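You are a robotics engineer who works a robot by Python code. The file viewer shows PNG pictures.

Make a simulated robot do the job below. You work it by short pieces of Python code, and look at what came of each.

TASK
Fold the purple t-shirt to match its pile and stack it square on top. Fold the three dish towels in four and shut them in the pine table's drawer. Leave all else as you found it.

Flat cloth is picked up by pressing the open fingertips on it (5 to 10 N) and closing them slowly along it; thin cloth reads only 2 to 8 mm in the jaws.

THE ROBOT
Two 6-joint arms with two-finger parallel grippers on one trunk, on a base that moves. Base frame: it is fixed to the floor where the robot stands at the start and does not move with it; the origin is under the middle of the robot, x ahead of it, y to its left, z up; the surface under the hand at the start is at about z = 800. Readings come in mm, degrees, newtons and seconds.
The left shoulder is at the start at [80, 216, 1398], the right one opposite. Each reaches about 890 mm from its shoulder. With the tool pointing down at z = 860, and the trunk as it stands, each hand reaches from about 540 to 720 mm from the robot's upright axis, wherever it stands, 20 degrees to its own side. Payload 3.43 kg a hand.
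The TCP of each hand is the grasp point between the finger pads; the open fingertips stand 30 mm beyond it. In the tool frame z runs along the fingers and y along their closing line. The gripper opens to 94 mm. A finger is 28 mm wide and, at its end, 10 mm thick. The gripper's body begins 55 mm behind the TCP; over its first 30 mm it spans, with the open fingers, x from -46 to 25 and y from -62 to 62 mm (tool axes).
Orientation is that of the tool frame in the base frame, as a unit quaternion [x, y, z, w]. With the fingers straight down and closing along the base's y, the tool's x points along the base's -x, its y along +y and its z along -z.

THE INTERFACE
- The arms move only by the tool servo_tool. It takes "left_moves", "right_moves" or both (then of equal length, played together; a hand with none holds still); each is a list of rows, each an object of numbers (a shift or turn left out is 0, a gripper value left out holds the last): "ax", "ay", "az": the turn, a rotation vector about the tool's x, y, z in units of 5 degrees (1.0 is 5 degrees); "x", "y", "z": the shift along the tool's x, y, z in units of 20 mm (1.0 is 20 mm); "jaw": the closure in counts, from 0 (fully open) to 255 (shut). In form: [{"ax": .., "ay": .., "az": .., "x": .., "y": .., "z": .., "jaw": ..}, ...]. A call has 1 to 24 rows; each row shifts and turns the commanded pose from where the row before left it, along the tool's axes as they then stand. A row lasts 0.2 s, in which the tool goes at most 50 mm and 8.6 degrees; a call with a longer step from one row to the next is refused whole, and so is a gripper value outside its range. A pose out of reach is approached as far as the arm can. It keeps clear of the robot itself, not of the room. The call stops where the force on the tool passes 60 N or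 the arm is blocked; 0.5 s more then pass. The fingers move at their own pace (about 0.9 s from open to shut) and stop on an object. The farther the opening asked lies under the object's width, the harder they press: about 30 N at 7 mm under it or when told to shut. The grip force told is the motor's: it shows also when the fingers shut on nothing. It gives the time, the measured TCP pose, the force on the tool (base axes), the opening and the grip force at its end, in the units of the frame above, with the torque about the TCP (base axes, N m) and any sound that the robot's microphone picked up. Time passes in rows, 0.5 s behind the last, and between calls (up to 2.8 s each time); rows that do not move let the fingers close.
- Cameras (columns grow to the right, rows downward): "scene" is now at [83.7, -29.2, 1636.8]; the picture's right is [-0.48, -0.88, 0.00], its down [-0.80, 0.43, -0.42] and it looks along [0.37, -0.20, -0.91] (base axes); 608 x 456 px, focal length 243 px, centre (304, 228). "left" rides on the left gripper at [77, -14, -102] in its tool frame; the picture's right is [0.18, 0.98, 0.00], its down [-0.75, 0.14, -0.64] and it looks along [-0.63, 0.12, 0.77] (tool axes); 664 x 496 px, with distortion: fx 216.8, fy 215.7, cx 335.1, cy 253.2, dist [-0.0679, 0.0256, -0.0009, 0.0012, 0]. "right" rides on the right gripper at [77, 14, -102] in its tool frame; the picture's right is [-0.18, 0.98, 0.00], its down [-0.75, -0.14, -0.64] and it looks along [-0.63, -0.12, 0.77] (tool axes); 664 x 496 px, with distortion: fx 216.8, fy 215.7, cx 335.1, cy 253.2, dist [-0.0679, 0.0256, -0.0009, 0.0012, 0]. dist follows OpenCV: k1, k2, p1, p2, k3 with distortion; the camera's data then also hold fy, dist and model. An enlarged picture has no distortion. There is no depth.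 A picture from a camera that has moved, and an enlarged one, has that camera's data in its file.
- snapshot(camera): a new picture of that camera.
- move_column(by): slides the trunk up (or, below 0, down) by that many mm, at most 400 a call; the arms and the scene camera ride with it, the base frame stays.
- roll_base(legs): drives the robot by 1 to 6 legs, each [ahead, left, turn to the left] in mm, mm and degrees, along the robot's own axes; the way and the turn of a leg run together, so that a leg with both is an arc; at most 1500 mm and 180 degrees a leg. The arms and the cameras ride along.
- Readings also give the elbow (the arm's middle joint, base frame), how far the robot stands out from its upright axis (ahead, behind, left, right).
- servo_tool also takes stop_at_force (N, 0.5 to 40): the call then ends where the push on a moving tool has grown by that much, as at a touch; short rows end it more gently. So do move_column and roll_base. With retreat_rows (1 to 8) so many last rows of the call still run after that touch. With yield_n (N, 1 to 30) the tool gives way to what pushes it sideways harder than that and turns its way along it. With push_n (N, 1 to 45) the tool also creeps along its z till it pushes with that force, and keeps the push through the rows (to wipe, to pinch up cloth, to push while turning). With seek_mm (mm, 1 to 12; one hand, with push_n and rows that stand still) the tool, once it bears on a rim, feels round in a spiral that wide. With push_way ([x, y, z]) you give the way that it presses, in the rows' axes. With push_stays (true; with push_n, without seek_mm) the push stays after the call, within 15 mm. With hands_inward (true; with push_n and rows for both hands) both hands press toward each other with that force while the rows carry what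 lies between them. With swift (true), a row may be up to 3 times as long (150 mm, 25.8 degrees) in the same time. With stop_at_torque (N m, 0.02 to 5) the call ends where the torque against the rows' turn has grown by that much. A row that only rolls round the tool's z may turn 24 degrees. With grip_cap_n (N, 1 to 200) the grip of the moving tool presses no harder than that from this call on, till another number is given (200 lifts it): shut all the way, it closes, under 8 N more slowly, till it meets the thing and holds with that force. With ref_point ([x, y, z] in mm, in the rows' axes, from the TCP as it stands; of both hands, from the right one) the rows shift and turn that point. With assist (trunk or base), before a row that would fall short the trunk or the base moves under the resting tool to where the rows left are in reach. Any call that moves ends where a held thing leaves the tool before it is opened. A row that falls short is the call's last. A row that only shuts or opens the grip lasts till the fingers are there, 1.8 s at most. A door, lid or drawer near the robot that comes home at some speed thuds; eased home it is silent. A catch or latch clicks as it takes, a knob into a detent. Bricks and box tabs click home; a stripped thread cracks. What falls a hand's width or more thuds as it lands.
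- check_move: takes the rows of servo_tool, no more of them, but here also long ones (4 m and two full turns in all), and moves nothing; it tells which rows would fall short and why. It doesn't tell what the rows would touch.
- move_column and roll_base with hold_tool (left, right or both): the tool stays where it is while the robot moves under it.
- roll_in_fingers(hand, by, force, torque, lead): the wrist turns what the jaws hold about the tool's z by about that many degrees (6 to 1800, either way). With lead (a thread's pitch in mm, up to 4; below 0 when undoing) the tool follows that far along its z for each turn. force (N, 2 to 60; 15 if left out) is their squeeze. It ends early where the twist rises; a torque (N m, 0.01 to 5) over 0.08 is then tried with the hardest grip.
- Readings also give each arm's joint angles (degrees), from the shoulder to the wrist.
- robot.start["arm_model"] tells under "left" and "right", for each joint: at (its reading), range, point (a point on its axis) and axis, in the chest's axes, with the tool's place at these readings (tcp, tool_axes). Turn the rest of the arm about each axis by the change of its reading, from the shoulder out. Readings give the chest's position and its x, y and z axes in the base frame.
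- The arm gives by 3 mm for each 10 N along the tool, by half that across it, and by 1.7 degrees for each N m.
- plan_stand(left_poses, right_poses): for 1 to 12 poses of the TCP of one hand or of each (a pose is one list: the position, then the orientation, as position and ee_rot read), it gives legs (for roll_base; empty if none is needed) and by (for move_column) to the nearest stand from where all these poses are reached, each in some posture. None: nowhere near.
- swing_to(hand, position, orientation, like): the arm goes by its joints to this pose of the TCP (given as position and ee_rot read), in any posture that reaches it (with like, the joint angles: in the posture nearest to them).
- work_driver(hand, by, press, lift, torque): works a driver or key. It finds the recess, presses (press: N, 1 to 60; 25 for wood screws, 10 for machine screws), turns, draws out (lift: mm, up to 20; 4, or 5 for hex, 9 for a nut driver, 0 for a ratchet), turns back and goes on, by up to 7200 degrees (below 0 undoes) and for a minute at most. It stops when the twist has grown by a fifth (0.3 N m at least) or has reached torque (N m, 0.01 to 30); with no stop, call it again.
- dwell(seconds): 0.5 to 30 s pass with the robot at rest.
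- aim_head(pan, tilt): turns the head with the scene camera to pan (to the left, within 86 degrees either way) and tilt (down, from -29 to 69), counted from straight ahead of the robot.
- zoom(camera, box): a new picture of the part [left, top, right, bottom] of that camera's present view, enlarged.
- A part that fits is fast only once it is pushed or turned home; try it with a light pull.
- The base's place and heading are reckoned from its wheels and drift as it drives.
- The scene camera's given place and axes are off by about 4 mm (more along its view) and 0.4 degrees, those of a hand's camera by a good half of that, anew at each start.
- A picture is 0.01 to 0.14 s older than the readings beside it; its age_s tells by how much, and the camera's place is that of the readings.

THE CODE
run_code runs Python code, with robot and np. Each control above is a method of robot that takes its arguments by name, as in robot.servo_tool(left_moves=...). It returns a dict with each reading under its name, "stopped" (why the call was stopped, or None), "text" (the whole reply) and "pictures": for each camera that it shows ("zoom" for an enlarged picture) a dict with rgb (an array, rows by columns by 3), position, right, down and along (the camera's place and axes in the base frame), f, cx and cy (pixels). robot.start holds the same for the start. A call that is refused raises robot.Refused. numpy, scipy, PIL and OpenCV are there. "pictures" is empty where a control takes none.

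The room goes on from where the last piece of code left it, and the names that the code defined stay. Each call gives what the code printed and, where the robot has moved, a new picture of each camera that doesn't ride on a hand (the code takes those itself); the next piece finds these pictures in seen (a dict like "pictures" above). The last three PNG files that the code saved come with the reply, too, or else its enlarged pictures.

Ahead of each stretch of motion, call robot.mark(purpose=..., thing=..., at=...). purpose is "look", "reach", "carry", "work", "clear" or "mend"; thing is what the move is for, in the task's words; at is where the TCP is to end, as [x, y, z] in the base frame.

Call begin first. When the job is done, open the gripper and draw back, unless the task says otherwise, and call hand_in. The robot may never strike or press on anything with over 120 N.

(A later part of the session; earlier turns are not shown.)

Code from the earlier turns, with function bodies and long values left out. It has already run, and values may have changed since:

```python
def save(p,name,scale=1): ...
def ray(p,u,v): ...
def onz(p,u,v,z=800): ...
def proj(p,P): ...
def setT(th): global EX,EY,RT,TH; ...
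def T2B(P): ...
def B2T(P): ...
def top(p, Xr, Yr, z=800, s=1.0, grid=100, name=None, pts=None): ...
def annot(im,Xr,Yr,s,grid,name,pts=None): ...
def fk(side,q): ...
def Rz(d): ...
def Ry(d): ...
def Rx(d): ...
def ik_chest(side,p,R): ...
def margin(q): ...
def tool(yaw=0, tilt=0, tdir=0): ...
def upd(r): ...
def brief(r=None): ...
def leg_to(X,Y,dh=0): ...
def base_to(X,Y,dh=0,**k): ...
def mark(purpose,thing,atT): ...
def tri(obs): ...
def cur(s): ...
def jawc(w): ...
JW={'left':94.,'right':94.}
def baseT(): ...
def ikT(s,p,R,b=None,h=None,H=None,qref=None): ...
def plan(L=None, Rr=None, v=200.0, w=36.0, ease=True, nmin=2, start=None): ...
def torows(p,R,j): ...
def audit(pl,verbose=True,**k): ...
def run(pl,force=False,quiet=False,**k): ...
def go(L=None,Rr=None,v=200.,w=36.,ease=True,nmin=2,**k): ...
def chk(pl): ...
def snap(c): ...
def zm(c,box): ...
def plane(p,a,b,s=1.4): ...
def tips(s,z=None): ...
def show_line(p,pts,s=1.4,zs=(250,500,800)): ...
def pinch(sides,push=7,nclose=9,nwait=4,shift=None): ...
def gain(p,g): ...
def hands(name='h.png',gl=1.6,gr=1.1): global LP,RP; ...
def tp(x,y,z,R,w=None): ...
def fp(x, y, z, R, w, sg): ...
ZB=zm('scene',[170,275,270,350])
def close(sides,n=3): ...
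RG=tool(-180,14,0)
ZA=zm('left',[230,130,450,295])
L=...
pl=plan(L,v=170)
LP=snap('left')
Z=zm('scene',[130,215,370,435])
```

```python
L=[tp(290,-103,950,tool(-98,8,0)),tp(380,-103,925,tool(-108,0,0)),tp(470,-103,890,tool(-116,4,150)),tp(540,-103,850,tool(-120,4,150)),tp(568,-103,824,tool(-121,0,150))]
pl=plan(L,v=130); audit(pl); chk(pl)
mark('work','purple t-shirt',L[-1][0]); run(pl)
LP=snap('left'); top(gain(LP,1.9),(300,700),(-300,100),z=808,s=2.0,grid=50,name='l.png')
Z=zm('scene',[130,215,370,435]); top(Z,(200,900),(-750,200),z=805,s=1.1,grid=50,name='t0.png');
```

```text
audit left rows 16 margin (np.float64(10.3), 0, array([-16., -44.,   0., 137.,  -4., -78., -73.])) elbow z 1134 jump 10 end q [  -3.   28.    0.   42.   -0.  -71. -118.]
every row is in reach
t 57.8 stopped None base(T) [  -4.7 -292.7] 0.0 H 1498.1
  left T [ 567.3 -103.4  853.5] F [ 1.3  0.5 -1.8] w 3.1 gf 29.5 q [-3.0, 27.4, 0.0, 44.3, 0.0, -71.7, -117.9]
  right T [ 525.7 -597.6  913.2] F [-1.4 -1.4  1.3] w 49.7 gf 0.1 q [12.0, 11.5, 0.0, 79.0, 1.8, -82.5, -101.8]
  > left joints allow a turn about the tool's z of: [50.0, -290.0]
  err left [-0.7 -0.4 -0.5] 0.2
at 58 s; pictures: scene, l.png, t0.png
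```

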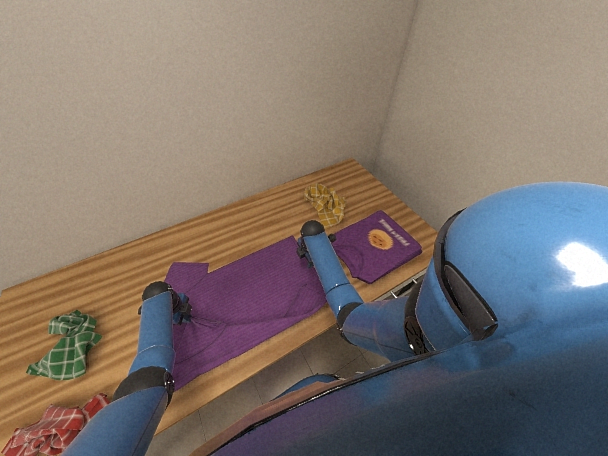

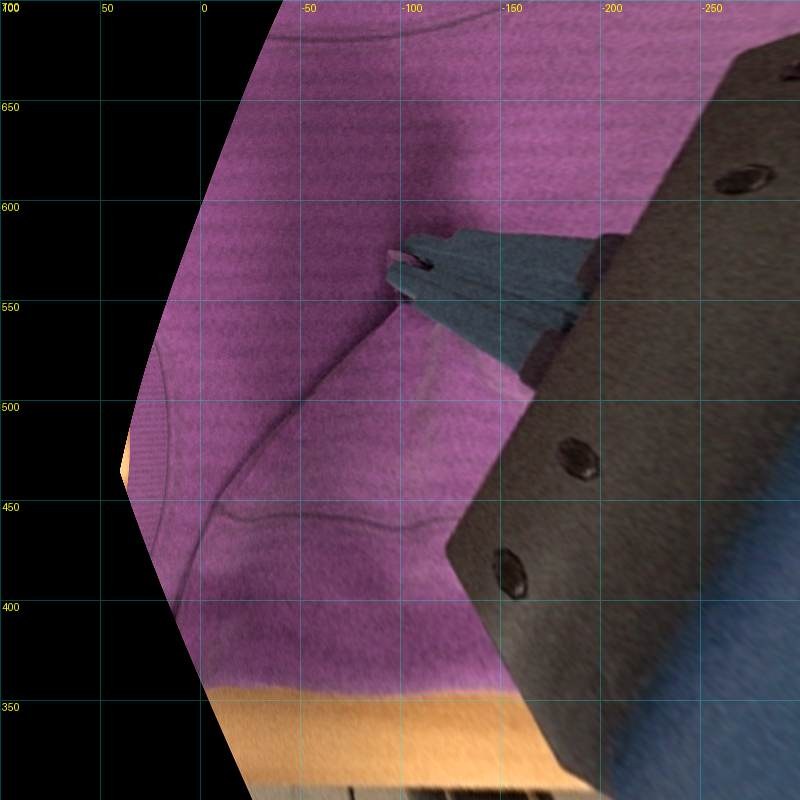

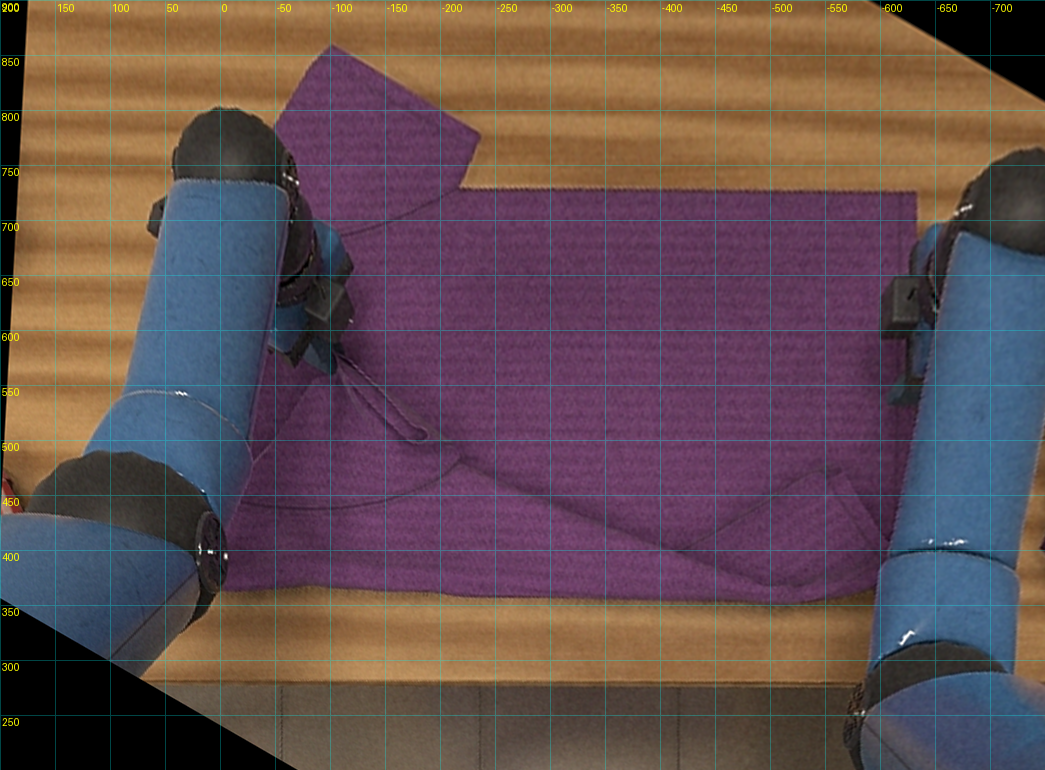

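```python
RP=snap('right'); top(gain(RP,1.2),(300,600),(-680,-330),z=808,s=2.5,grid=50,name='r.png')
Z=gain(zm('right',[380,70,640,290]),1.3); save(Z,'z.png',1.3)
ZB=zm('scene',[230,270,340,352]); save(gain(ZB,1.4),'s.png',1.5)
```

```text
at 58 s; pictures: r.png, z.png, s.png
```

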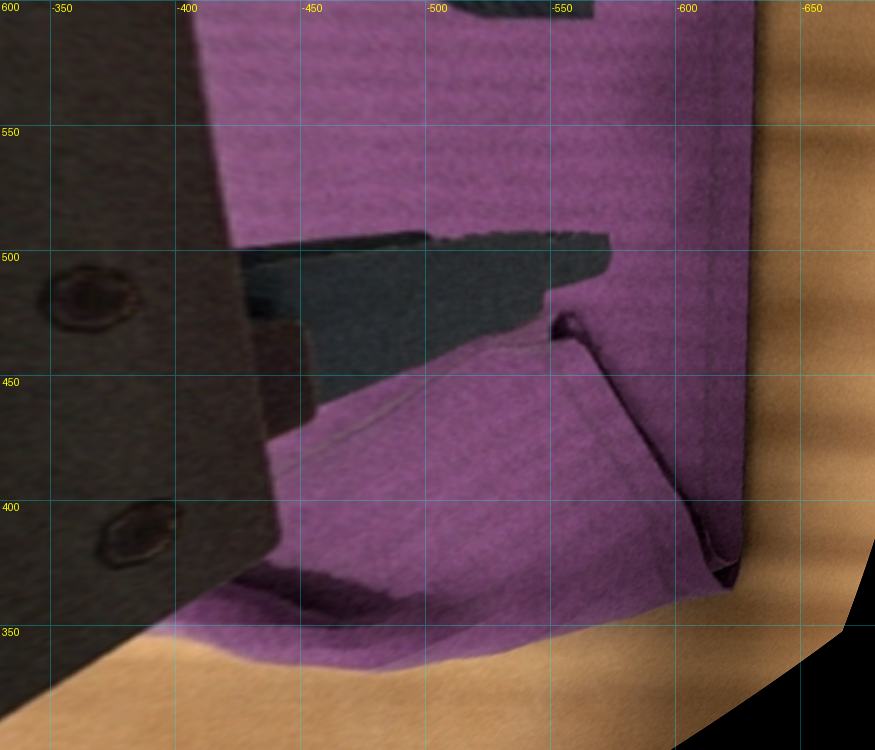

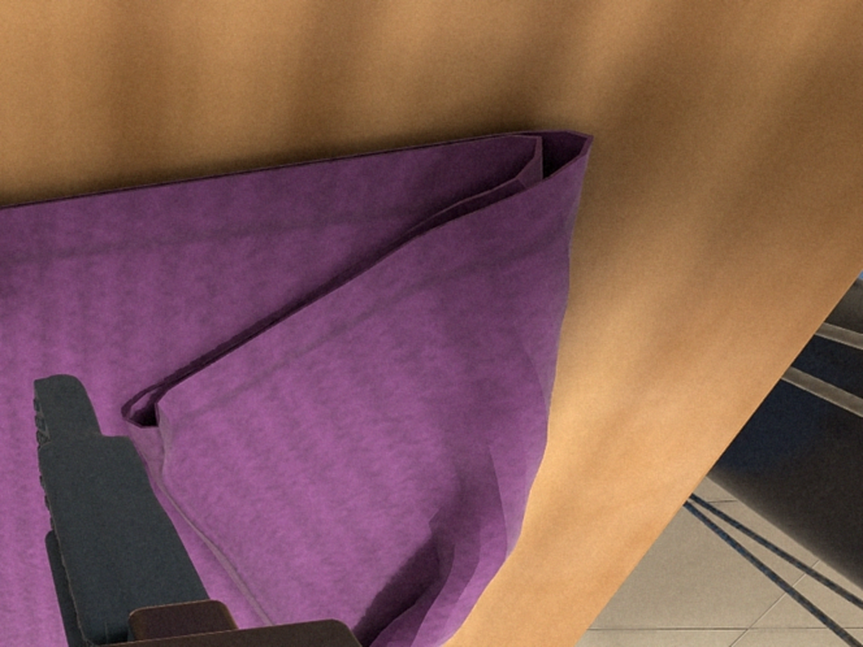

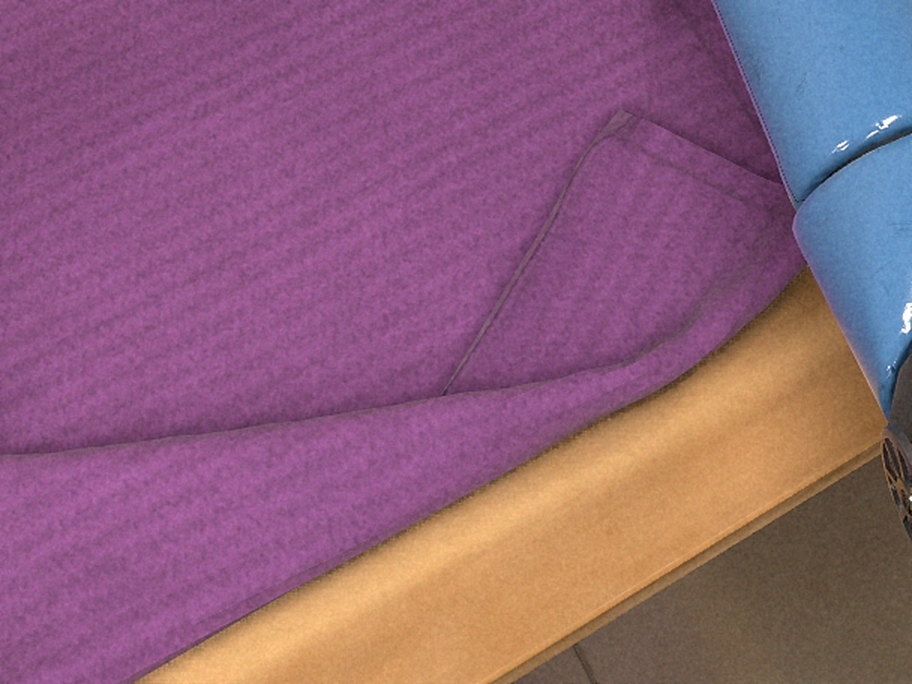

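```python
mark('mend','purple t-shirt',[435,-557,836])
go(Rr=[tp(450,-562,850,tool(112),38),tp(435,-557,814,tool(120),38)],v=110,quiet=True)
pinch(['right'],push=6,nclose=7,nwait=4)
save(gain(zm('right',[220,130,440,295]),1.2),'z.png')
mark('mend','purple t-shirt',[421,-611,846])
go(Rr=[tp(432,-565,822,tool(116)),tp(426,-595,826,tool(100)),tp(422,-612,816,tool(90))],v=70,w=25)
RP=snap('right'); save(gain(RP,1.2),'r.png')
Z=zm('scene',[130,215,370,435]); top(Z,(200,900),(-750,200),z=805,s=1.1,grid=50,name='t0.png');
```

```text
t 68.7 stopped None base(T) [  -4.7 -292.7] 0.0 H 1498.1
  left T [ 567.4 -103.2  853.8] F [ 0.3  0.7 -0.7] w 3.1 gf 29.4 q [-3.0, 27.6, 0.0, 44.1, 0.0, -71.7, -117.9]
  right T [ 435.2 -557.6  834.6] F [ 2.5 -0.1  4.8] w 6.6 gf 8.6 q [7.6, 2.8, 0.0, 75.9, -0.1, -78.4, -127.8]
  > right joints allow a turn about the tool's z of: [300.0, -40.0]
t 71.5 stopped None base(T) [  -4.6 -292.7] 0.0 H 1498.1
  left T [ 567.7 -103.2  853.6] F [ 0.5  0.3 -0.6] w 3.1 gf 29.5 q [-3.0, 27.6, 0.0, 44.1, 0.0, -71.7, -117.9]
  right T [ 421.3 -612.2  843.7] F [1.8 1.3 1.6] w 6.6 gf 7.7 q [16.7, 2.3, 0.0, 78.3, 0.0, -80.9, -106.7]
  > right joints allow a turn about the tool's z of: [270.0, -60.0]
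  err right [-0.7 -0.2 -2.3] 0.3
at 72 s; pictures: scene, z.png, r.png, t0.png
```

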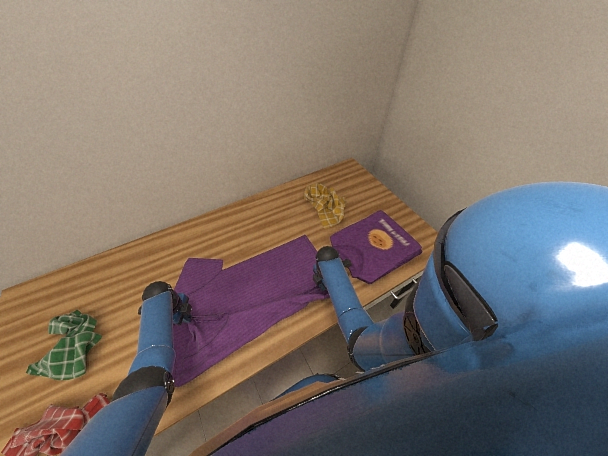

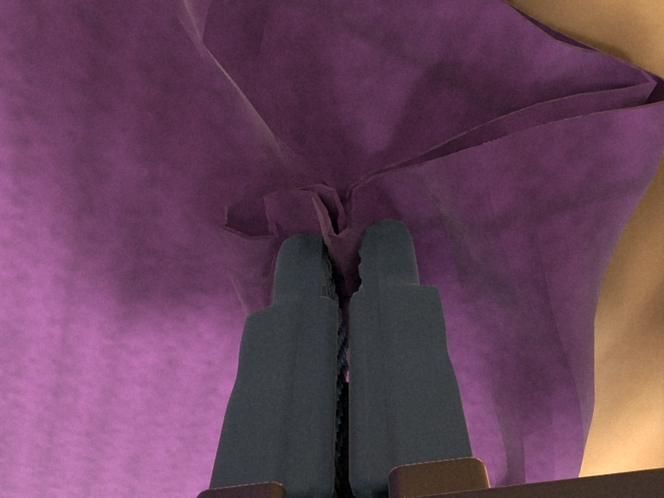

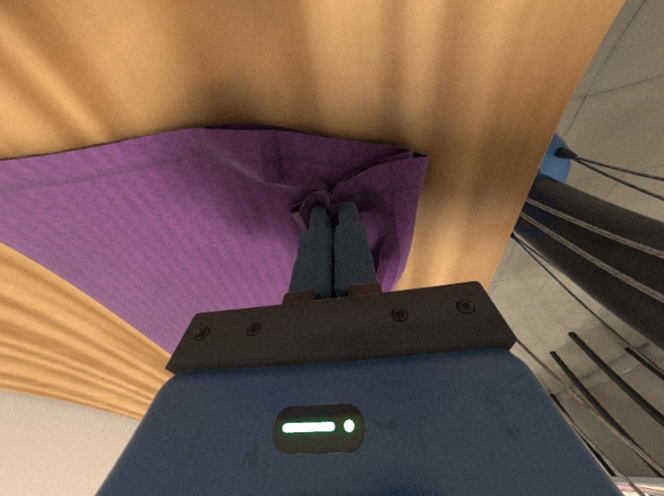

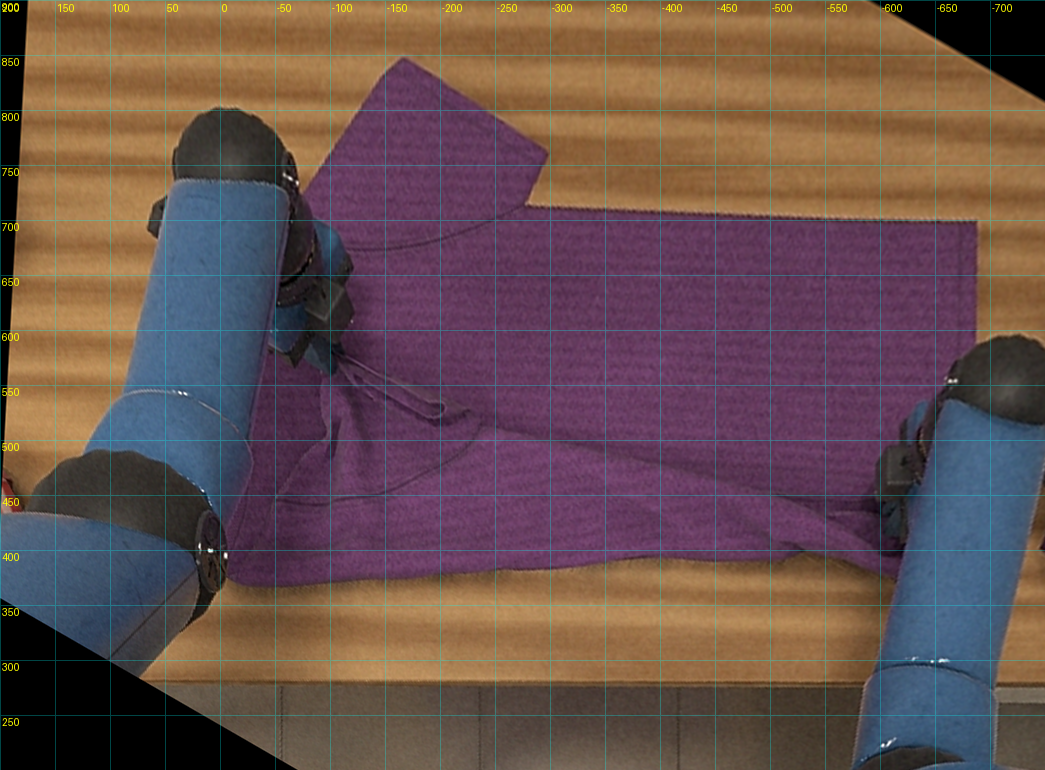

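```python
mark('mend','purple t-shirt',[410,-612,890])
go([tp(540,-150,860,tool(-118))],[tp(410,-612,862,tool(90))],v=80)
hands()
ZB=zm('scene',[130,215,370,435]); save(gain(ZB,1.3),'s.png',1.6)
```

```text
t 73.3 stopped None base(T) [  -4.7 -292.7] 0.0 H 1498.1
  left T [ 539.9 -150.5  890.7] F [ 1.5  0.1 -0.3] w 3.1 gf 29.7 q [-8.9, 19.5, 0.0, 64.0, 0.1, -83.5, -109.1]
  right T [ 409.3 -612.2  891.9] F [ 1.7 -0.6 -1. ] w 6.6 gf 7.6 q [17.2, -1.2, 0.0, 91.0, -0.1, -90.1, -107.2]
  > left joints allow a turn about the tool's z of: [60.0, -280.0]
  > right joints allow a turn about the tool's z of: [280.0, -60.0]
  err left [-0.1 -0.5  0.7] 0.1
  err right [-0.7 -0.2 -0.1] 0.3
at 74 s; pictures: scene, h.png, s.png
```

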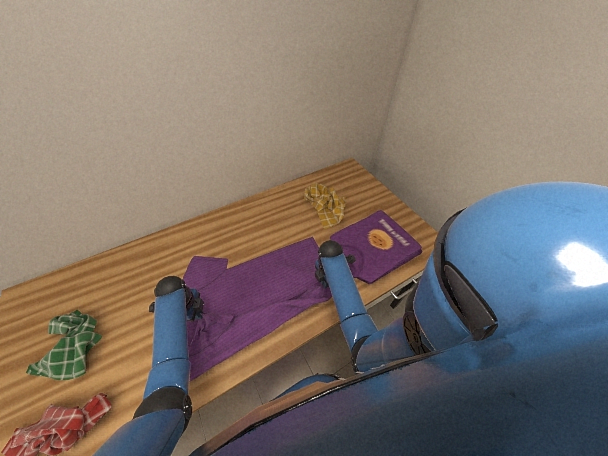

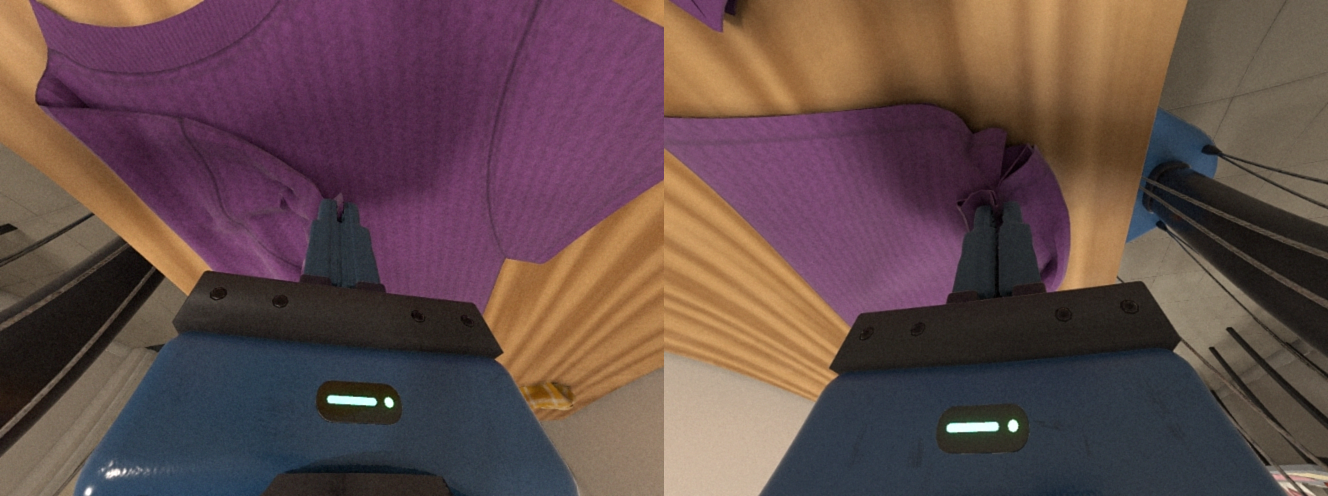

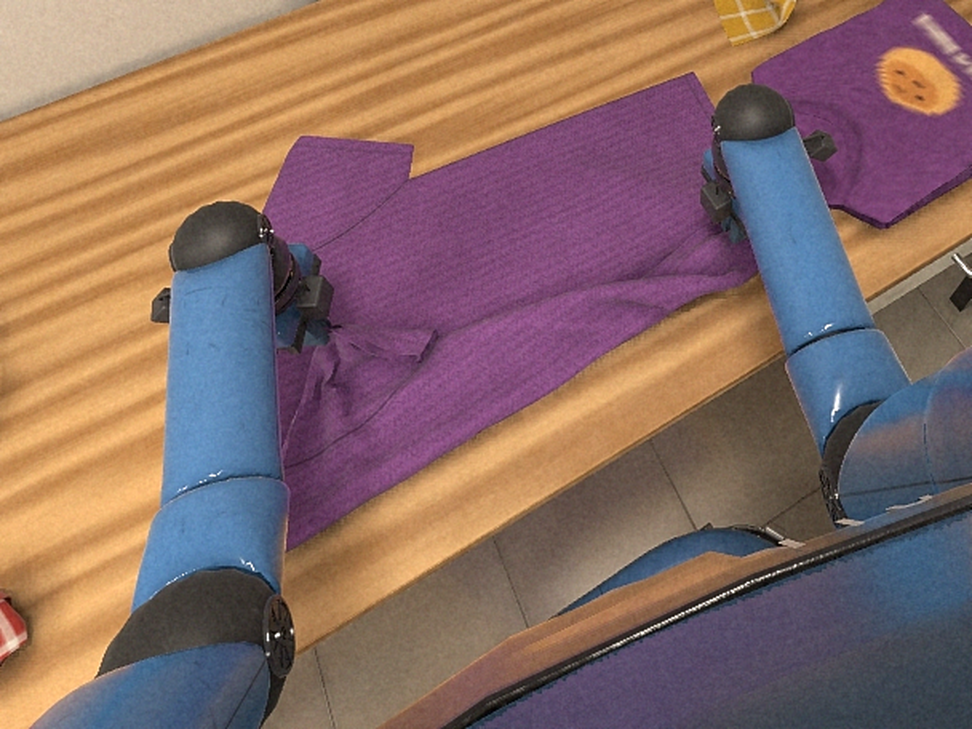

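```python
def unpinch(sides,w,push=4,n=6,nwait=3,shift=None):
    mv={}
    for s in sides:
        rows=[dict(jaw=255) for _ in range(nwait)]
        for i in range(n):
            r=dict(jaw=jawc(8+(w-8)*(i+1)/n))
            if shift and s in shift: r['y']=shift[s]/20/n
            rows.append(r)
        rows+=[dict(jaw=jawc(w))]; mv[s+'_moves']=rows; JW[s]=float(w)
    r=upd(robot.servo_tool(push_n=push,**mv)); brief(r); return r
mark('mend','purple t-shirt',[405,-612,836])
go(Rr=[tp(405,-612,810,tool(90))],v=70,quiet=True)
unpinch(['right'],44,push=4)
go(Rr=[tp(405,-612,835,tool(90)),tp(410,-620,870,tool(90))],v=90)
RP=snap('right'); top(gain(RP,1.2),(280,600),(-760,-400),z=808,s=2.4,grid=50,name='r.png')
save(gain(zm('right',[200,60,500,285]),1.2),'z.png',1.3)
Z=zm('scene',[130,215,370,435]); top(Z,(200,900),(-800,150),z=805,s=1.1,grid=50,name='t0.png');
```

```text
t 87.5 stopped None base(T) [  -4.7 -292.7] 0.0 H 1498.1
  left T [ 540.1 -150.2  890.6] F [ 1.3  0.  -0.7] w 3.1 gf 30.4 q [-8.9, 19.5, 0.0, 63.9, 0.1, -83.4, -109.1]
  right T [ 405.9 -612.3  837.7] F [ 0.4 -1.   3. ] w 43.8 gf 0.1 q [17.3, -0.1, 0.0, 79.8, -0.2, -79.7, -106.8]
  > right joints allow a turn about the tool's z of: [280.0, -60.0]
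t 89.0 stopped None base(T) [  -4.7 -292.7] 0.0 H 1498.1
  left T [ 540.2 -150.4  890.6] F [ 1.4 -0.  -0.7] w 3.1 gf 29.5 q [-8.8, 19.5, 0.0, 63.9, 0.1, -83.4, -109.1]
  right T [ 409.6 -620.3  899.8] F [ 0.7 -2.1 -1.4] w 44.1 gf 0.1 q [18.7, -1.2, 0.0, 92.5, 0.3, -91.0, -108.7]
  > right joints allow a turn about the tool's z of: [280.0, -60.0]
  err right [-0.4 -0.3 -0.2] 0.4
at 89 s; pictures: scene, r.png, z.png, t0.png
```

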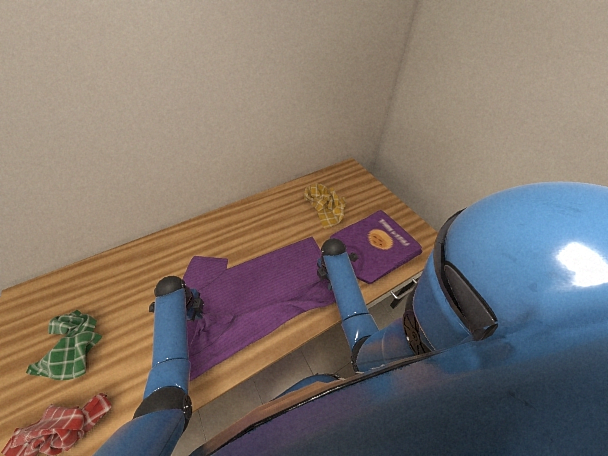

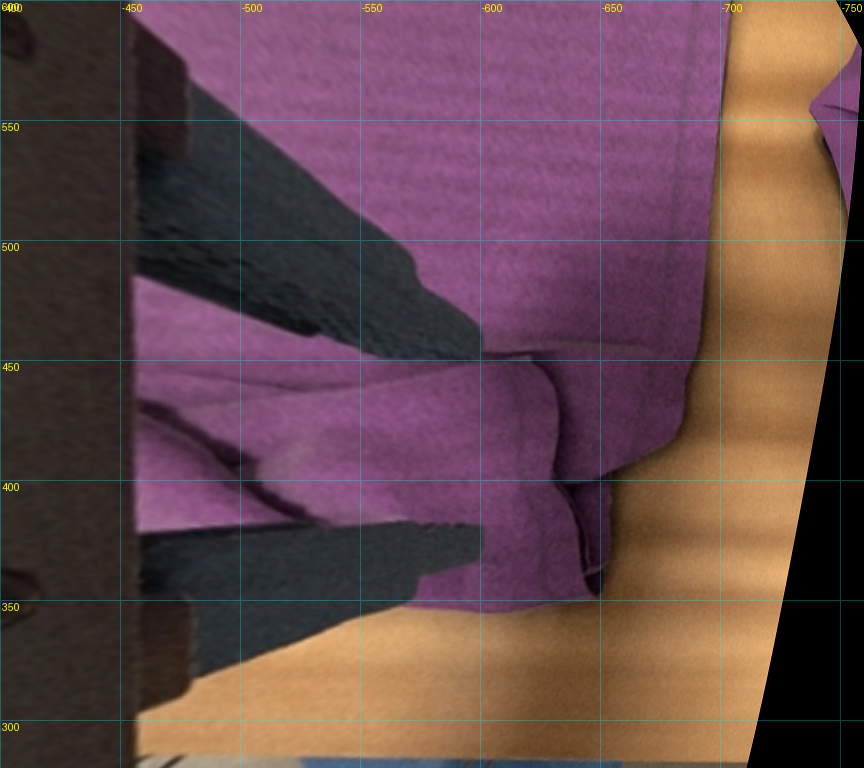

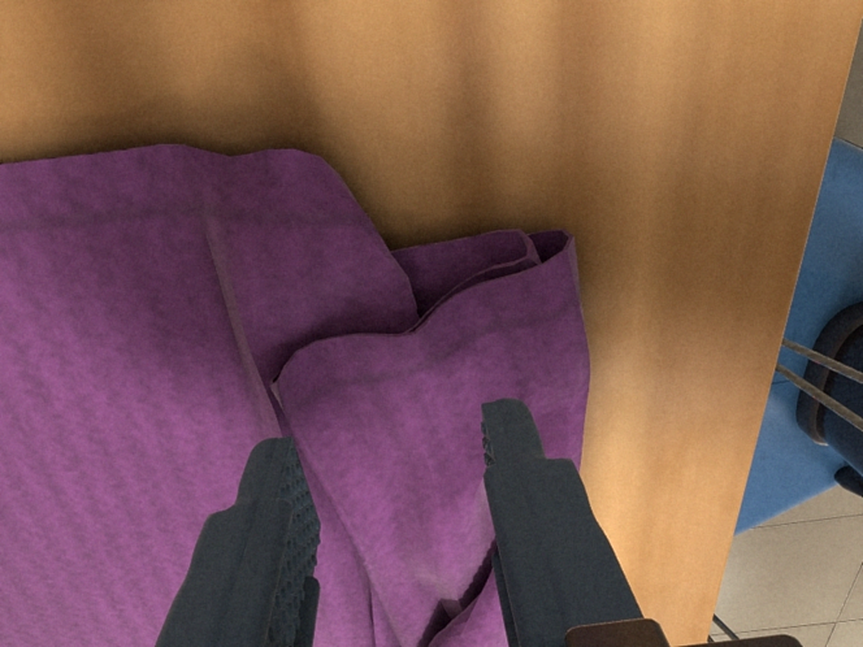

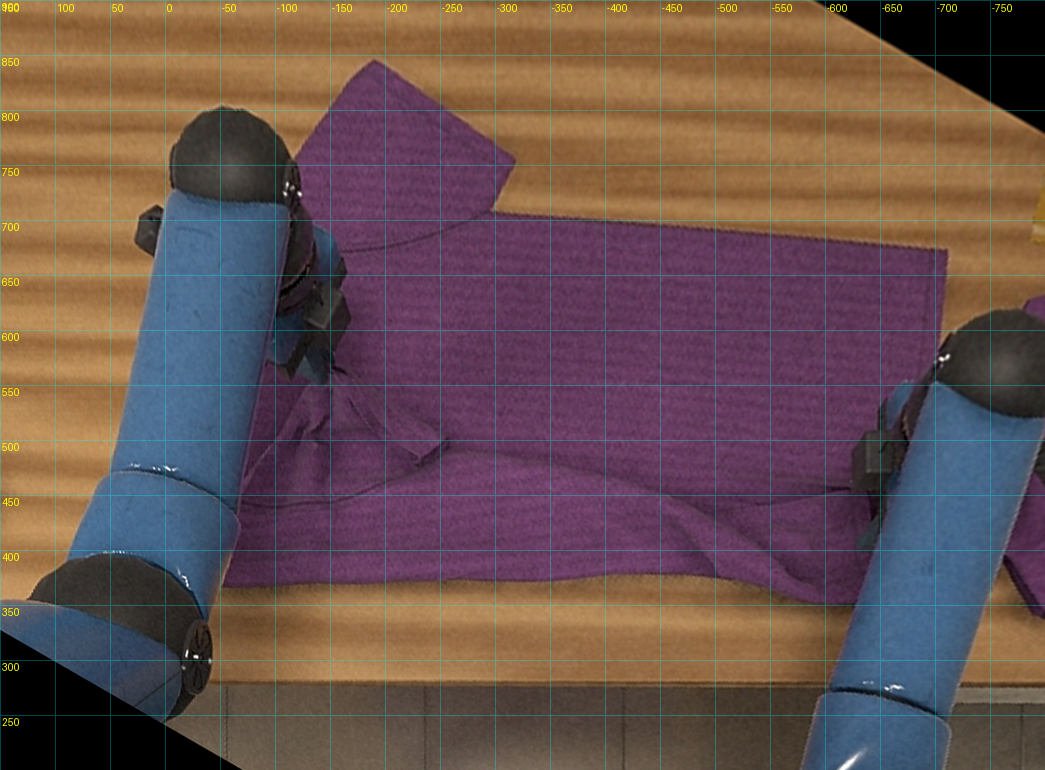

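```python
brief()
ZA=zm('right',[230,130,430,280]); save(gain(ZA,1.25),'z.png',1.5)
ZB=zm('scene',[260,240,360,315]); save(gain(ZB,1.4),'s.png',1.6)
LP=snap('left'); print(proj(LP,T2B([450,-620,812])), proj(ZB,T2B([450,-620,812]))*1.6)
```

```text
t 89.0 stopped None base(T) [  -4.7 -292.7] 0.0 H 1498.1
  left T [ 540.2 -150.4  890.6] F [ 1.4 -0.  -0.7] w 3.1 gf 29.5 q [-8.8, 19.5, 0.0, 63.9, 0.1, -83.4, -109.1]
  right T [ 409.6 -620.3  899.8] F [ 0.7 -2.1 -1.4] w 44.1 gf 0.1 q [18.7, -1.2, 0.0, 92.5, 0.3, -91.0, -108.7]
  > right joints allow a turn about the tool's z of: [280.0, -60.0]
[358.29149669 384.26343306] [593.50327858 400.5244344 ]
at 89 s; pictures: z.png, s.png
```

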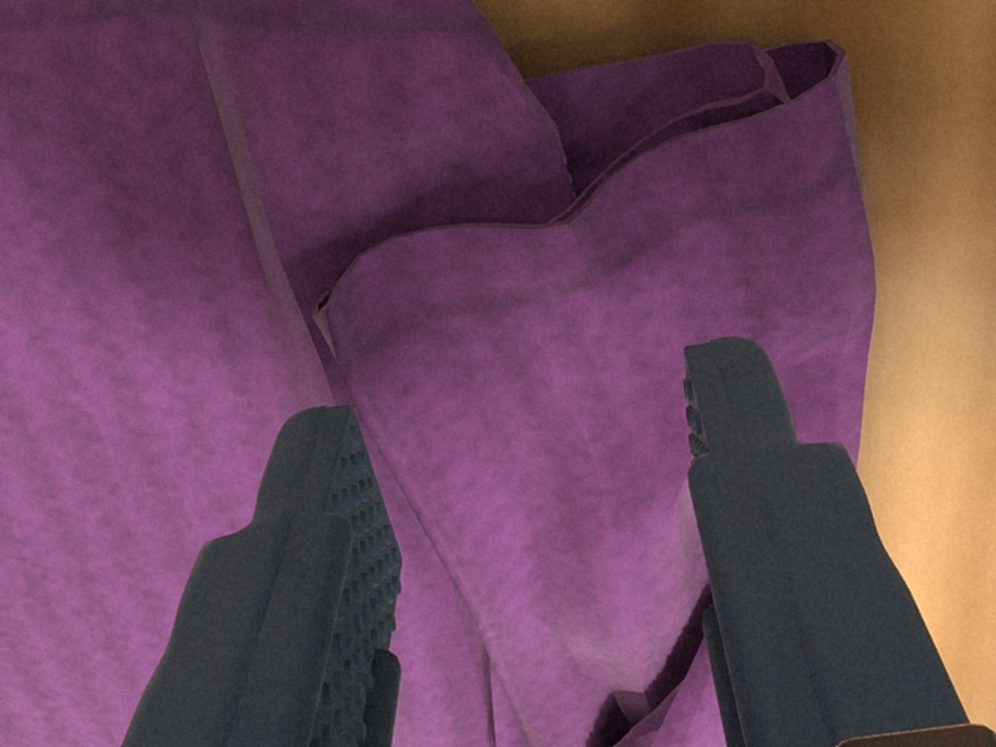

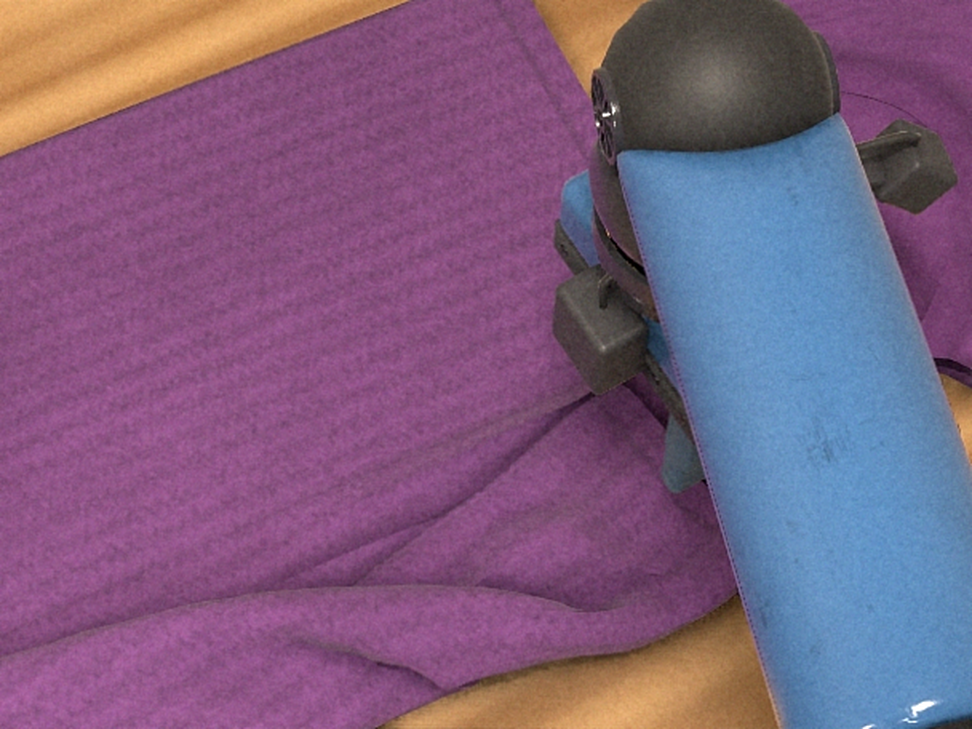

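```python
mark('mend','purple t-shirt',[426,-606,841])
go(Rr=[tp(424,-610,835,tool(90),36),tp(426,-606,811.5,tool(90),36)],v=70,quiet=True)
close(['right'],n=4)
save(gain(zm('right',[230,130,430,280]),1.25),'z.png',1.2)
go(Rr=[tp(412,-610,845,tool(90))],v=70)
save(gain(zm('right',[200,80,470,282]),1.25),'r.png',1.3)
```

```text
t 92.9 stopped None base(T) [  -4.7 -292.7] 0.0 H 1498.1
  left T [ 540.1 -150.2  890.6] F [ 1.3  0.2 -0.7] w 3.1 gf 29.8 q [-8.8, 19.5, 0.0, 63.9, 0.1, -83.4, -109.1]
  right T [ 426.2 -605.4  842.1] F [-0.3  0.2  1.6] w 5.2 gf 27.1 q [15.3, 2.7, 0.0, 77.5, -0.3, -80.2, -105.3]
  > right joints allow a turn about the tool's z of: [270.0, -60.0]
t 94.2 stopped None base(T) [  -4.7 -292.7] 0.0 H 1498.1
  left T [ 540.3 -150.3  890.5] F [ 1.3  0.  -0.7] w 3.1 gf 29.8 q [-8.9, 19.5, 0.0, 63.9, 0.1, -83.4, -109.1]
  right T [ 411.4 -610.6  874.4] F [ 2.3 -0.2 -1.2] w 5.2 gf 26.8 q [17.1, -0.8, 0.0, 87.5, 0.3, -86.4, -107.1]
  > right joints allow a turn about the tool's z of: [280.0, -60.0]
  err right [-0.6 -0.6 -0.6] 0.3
at 94 s; pictures: scene, z.png, r.png
```

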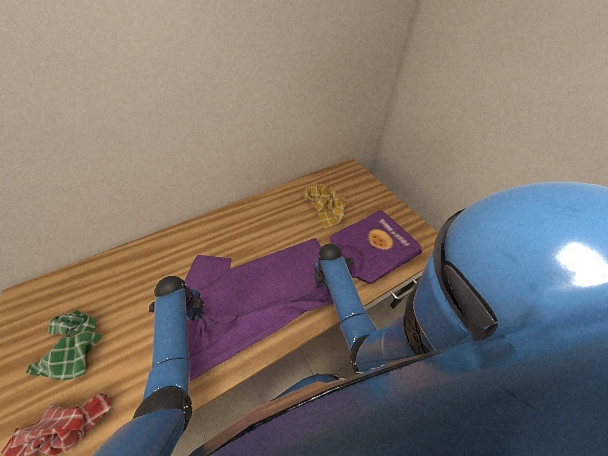

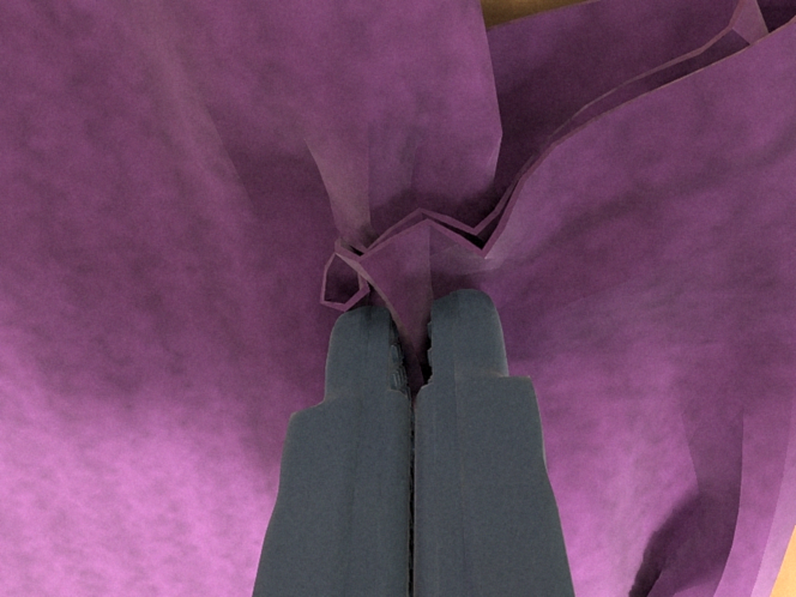

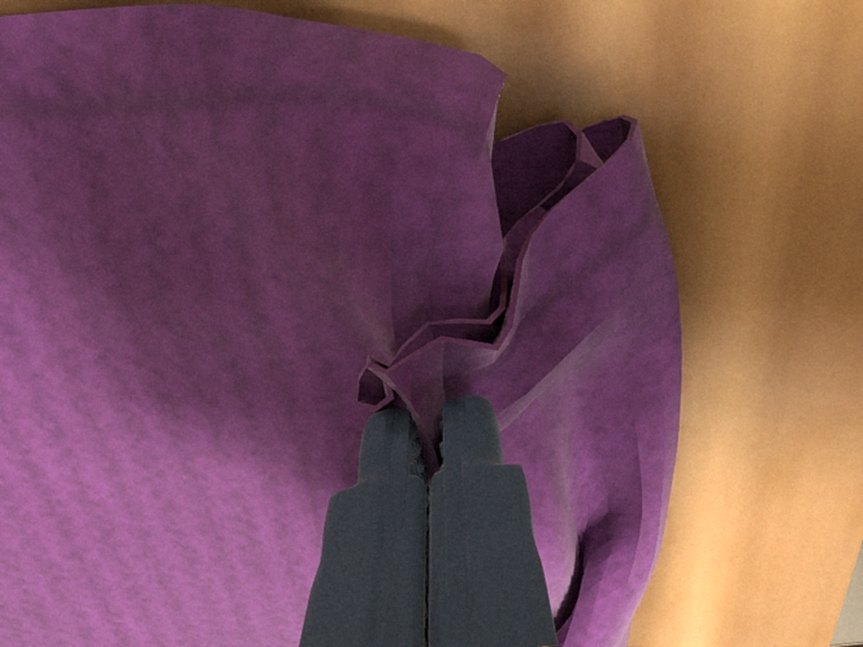

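```python
mark('mend','purple t-shirt',[500,-200,836])
go([tp(510,-190,835,tool(-118)),tp(500,-200,812,tool(-118))],v=90,quiet=True)
r=upd(robot.servo_tool(left_moves=[dict(jaw=255)]*5,push_n=14,push_stays=True)); brief(r)
mark('mend','purple t-shirt',[400,-668,880])
go(Rr=[tp(400,-668,850,tool(90))],v=40,grip_cap_n=2.5,stop_at_force=8)
save(gain(zm('right',[200,80,470,282]),1.25),'r.png',1.3)
Z=zm('scene',[130,215,370,435]); top(Z,(200,900),(-800,150),z=805,s=1.1,grid=50,name='t0.png');
```

```text
t 97.3 stopped None base(T) [  -4.7 -292.7] 0.0 H 1498.2
  left T [ 500.7 -199.8  839.7] F [ 0.2  1.9 12.2] w 3.1 gf 29.7 q [-16.0, 17.3, 0.0, 57.4, 0.1, -74.6, -102.0]
  right T [ 410.2 -610.6  874.8] F [ 2.5 -0.4 -0.8] w 5.2 gf 26.9 q [17.1, -0.8, 0.0, 87.4, 0.3, -86.4, -107.1]
  > left joints allow a turn about the tool's z of: [70.0, -270.0]
t 100.3 stopped None base(T) [  -4.6 -292.7] 0.0 H 1498.1
  left T [ 500.7 -200.5  839.5] F [ 0.2  1.6 13.6] w 3.1 gf 29.4 q [-16.1, 17.2, 0.0, 57.6, 0.1, -74.6, -101.9]
  right T [ 400.3 -668.1  880.4] F [1.2 1.7 0.6] w 5.9 gf 1.8 q [26.3, 1.2, 0.0, 86.2, 0.1, -87.7, -116.3]
  > right joints allow a turn about the tool's z of: [280.0, -50.0]
  err right [ 0.3 -0.1  0.4] 0.3
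at 100 s; pictures: scene, r.png, t0.png
```

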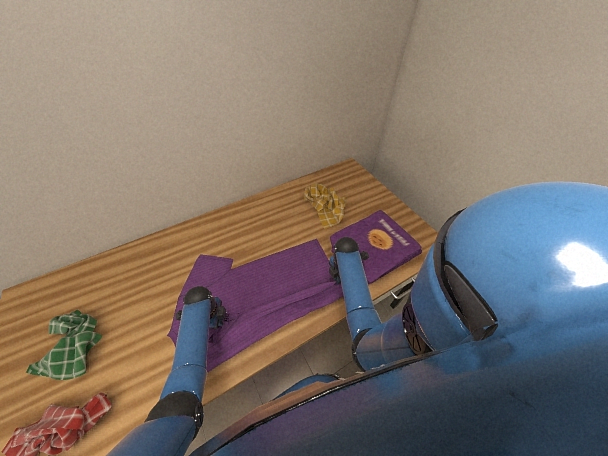

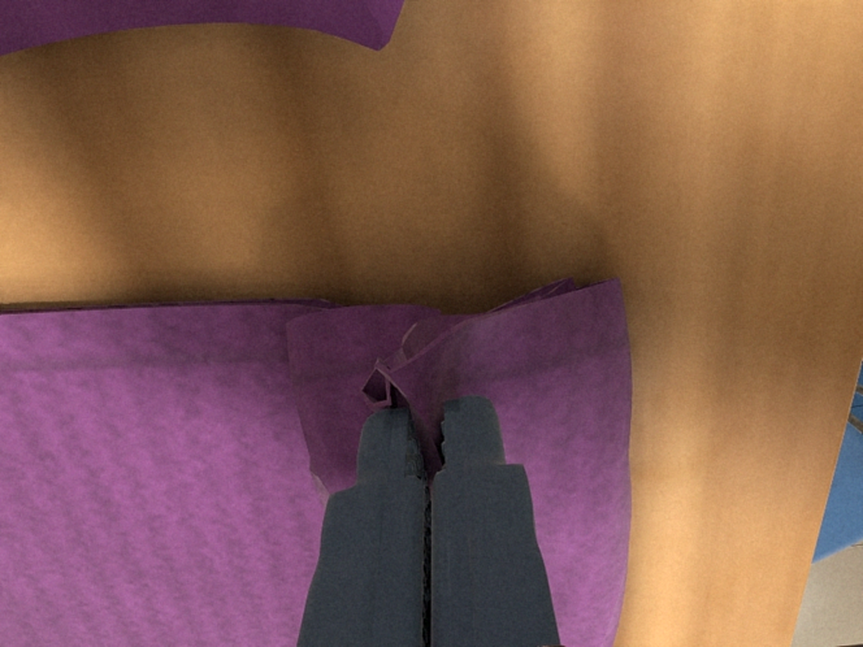

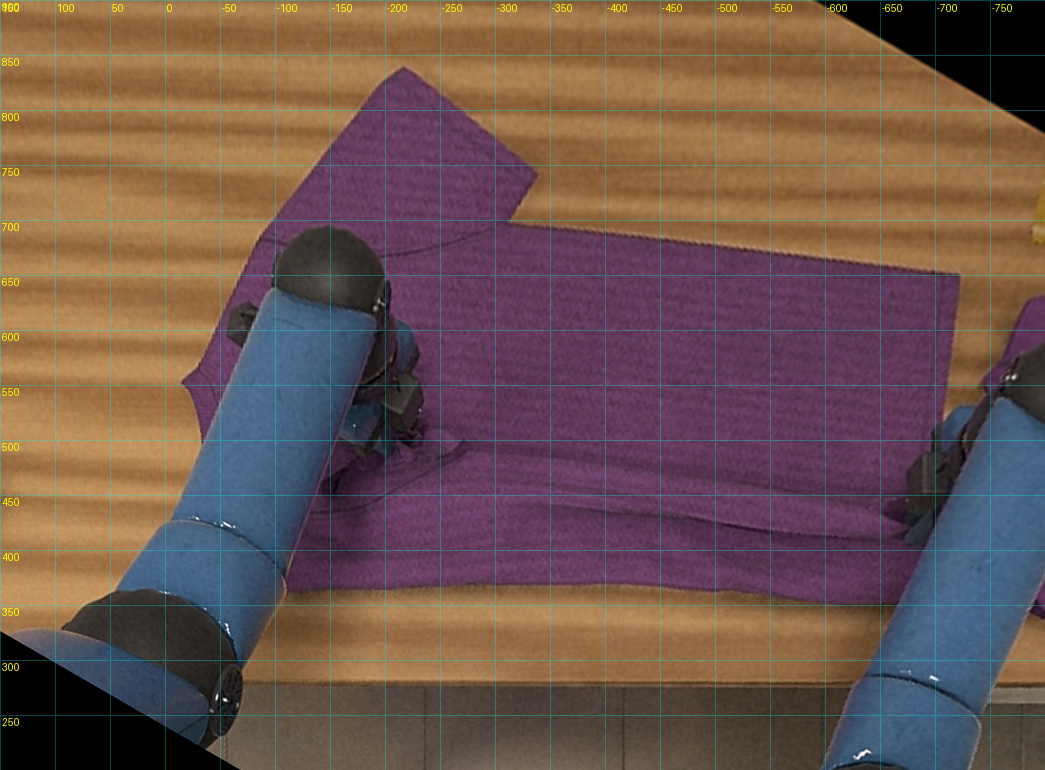

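```python
L=[tp(470,-188,925,tool(-122,4)),tp(400,-165,1050,tool(-112,16)),tp(310,-155,1040,tool(-102,18)),tp(238,-150,990,tool(-96,14)),tp(203,-146,955,tool(-94,12))]
R_=[tp(388,-674,930,tool(87,3)),tp(368,-676,1025,tool(84,16)),tp(305,-668,955,tool(84,2)),tp(243,-660,868,tool(84,14,180)),tp(218,-657,842,tool(84,18,180))]
pl=plan(L,R_,v=150); audit(pl); chk(pl)
```

```text
audit left rows 19 margin (np.float64(4.6), 14, array([-28., -28.,   0., 142.,  -8., -99., -75.])) elbow z 1134 jump 10 end q [-41. -42.   0. 135.  -8. -84. -53.]
 audit right rows 19 margin (np.float64(8.0), 11, array([  36.,   -9.,    0.,  125.,    7., -107., -117.])) elbow z 1134 jump 5 end q [  35.  -14.    0.   97.  -10.  -98. -119.]
every row is in reach
at 100 s; pictures: scene
```

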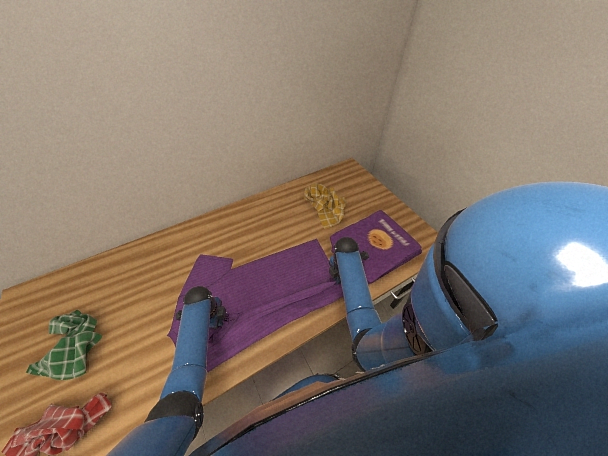

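```python
mark('mend','purple t-shirt',R_[-1][0]); run(pl,grip_cap_n=200)
hands()
Z=zm('scene',[130,215,370,435]); top(Z,(150,900),(-800,150),z=805,s=1.1,grid=50,name='t0.png');
```

```text
t 105.2 stopped None base(T) [  -4.7 -292.7] 0.0 H 1498.1
  left T [ 195.9 -145.   978.5] F [ 0.3  0.1 -1.7] w 2.8 gf 30.0 q [-41.7, -42.6, 0.0, 134.4, -7.9, -83.0, -52.5]
  right T [ 227.9 -656.6  871.1] F [ 2.  -0.1  0.4] w 3.5 gf 29.8 q [34.4, -14.3, 0.0, 97.9, -10.6, -98.5, -118.5]
  > left joints allow a turn about the tool's z of: [120.0, -90.0]
  > right joints allow a turn about the tool's z of: [290.0, -50.0]
  err left [-0.9  1.  -5.8] 0.4
  err right [0.7 0.4 0.6] 0.4
at 106 s; pictures: scene, h.png, t0.png
```

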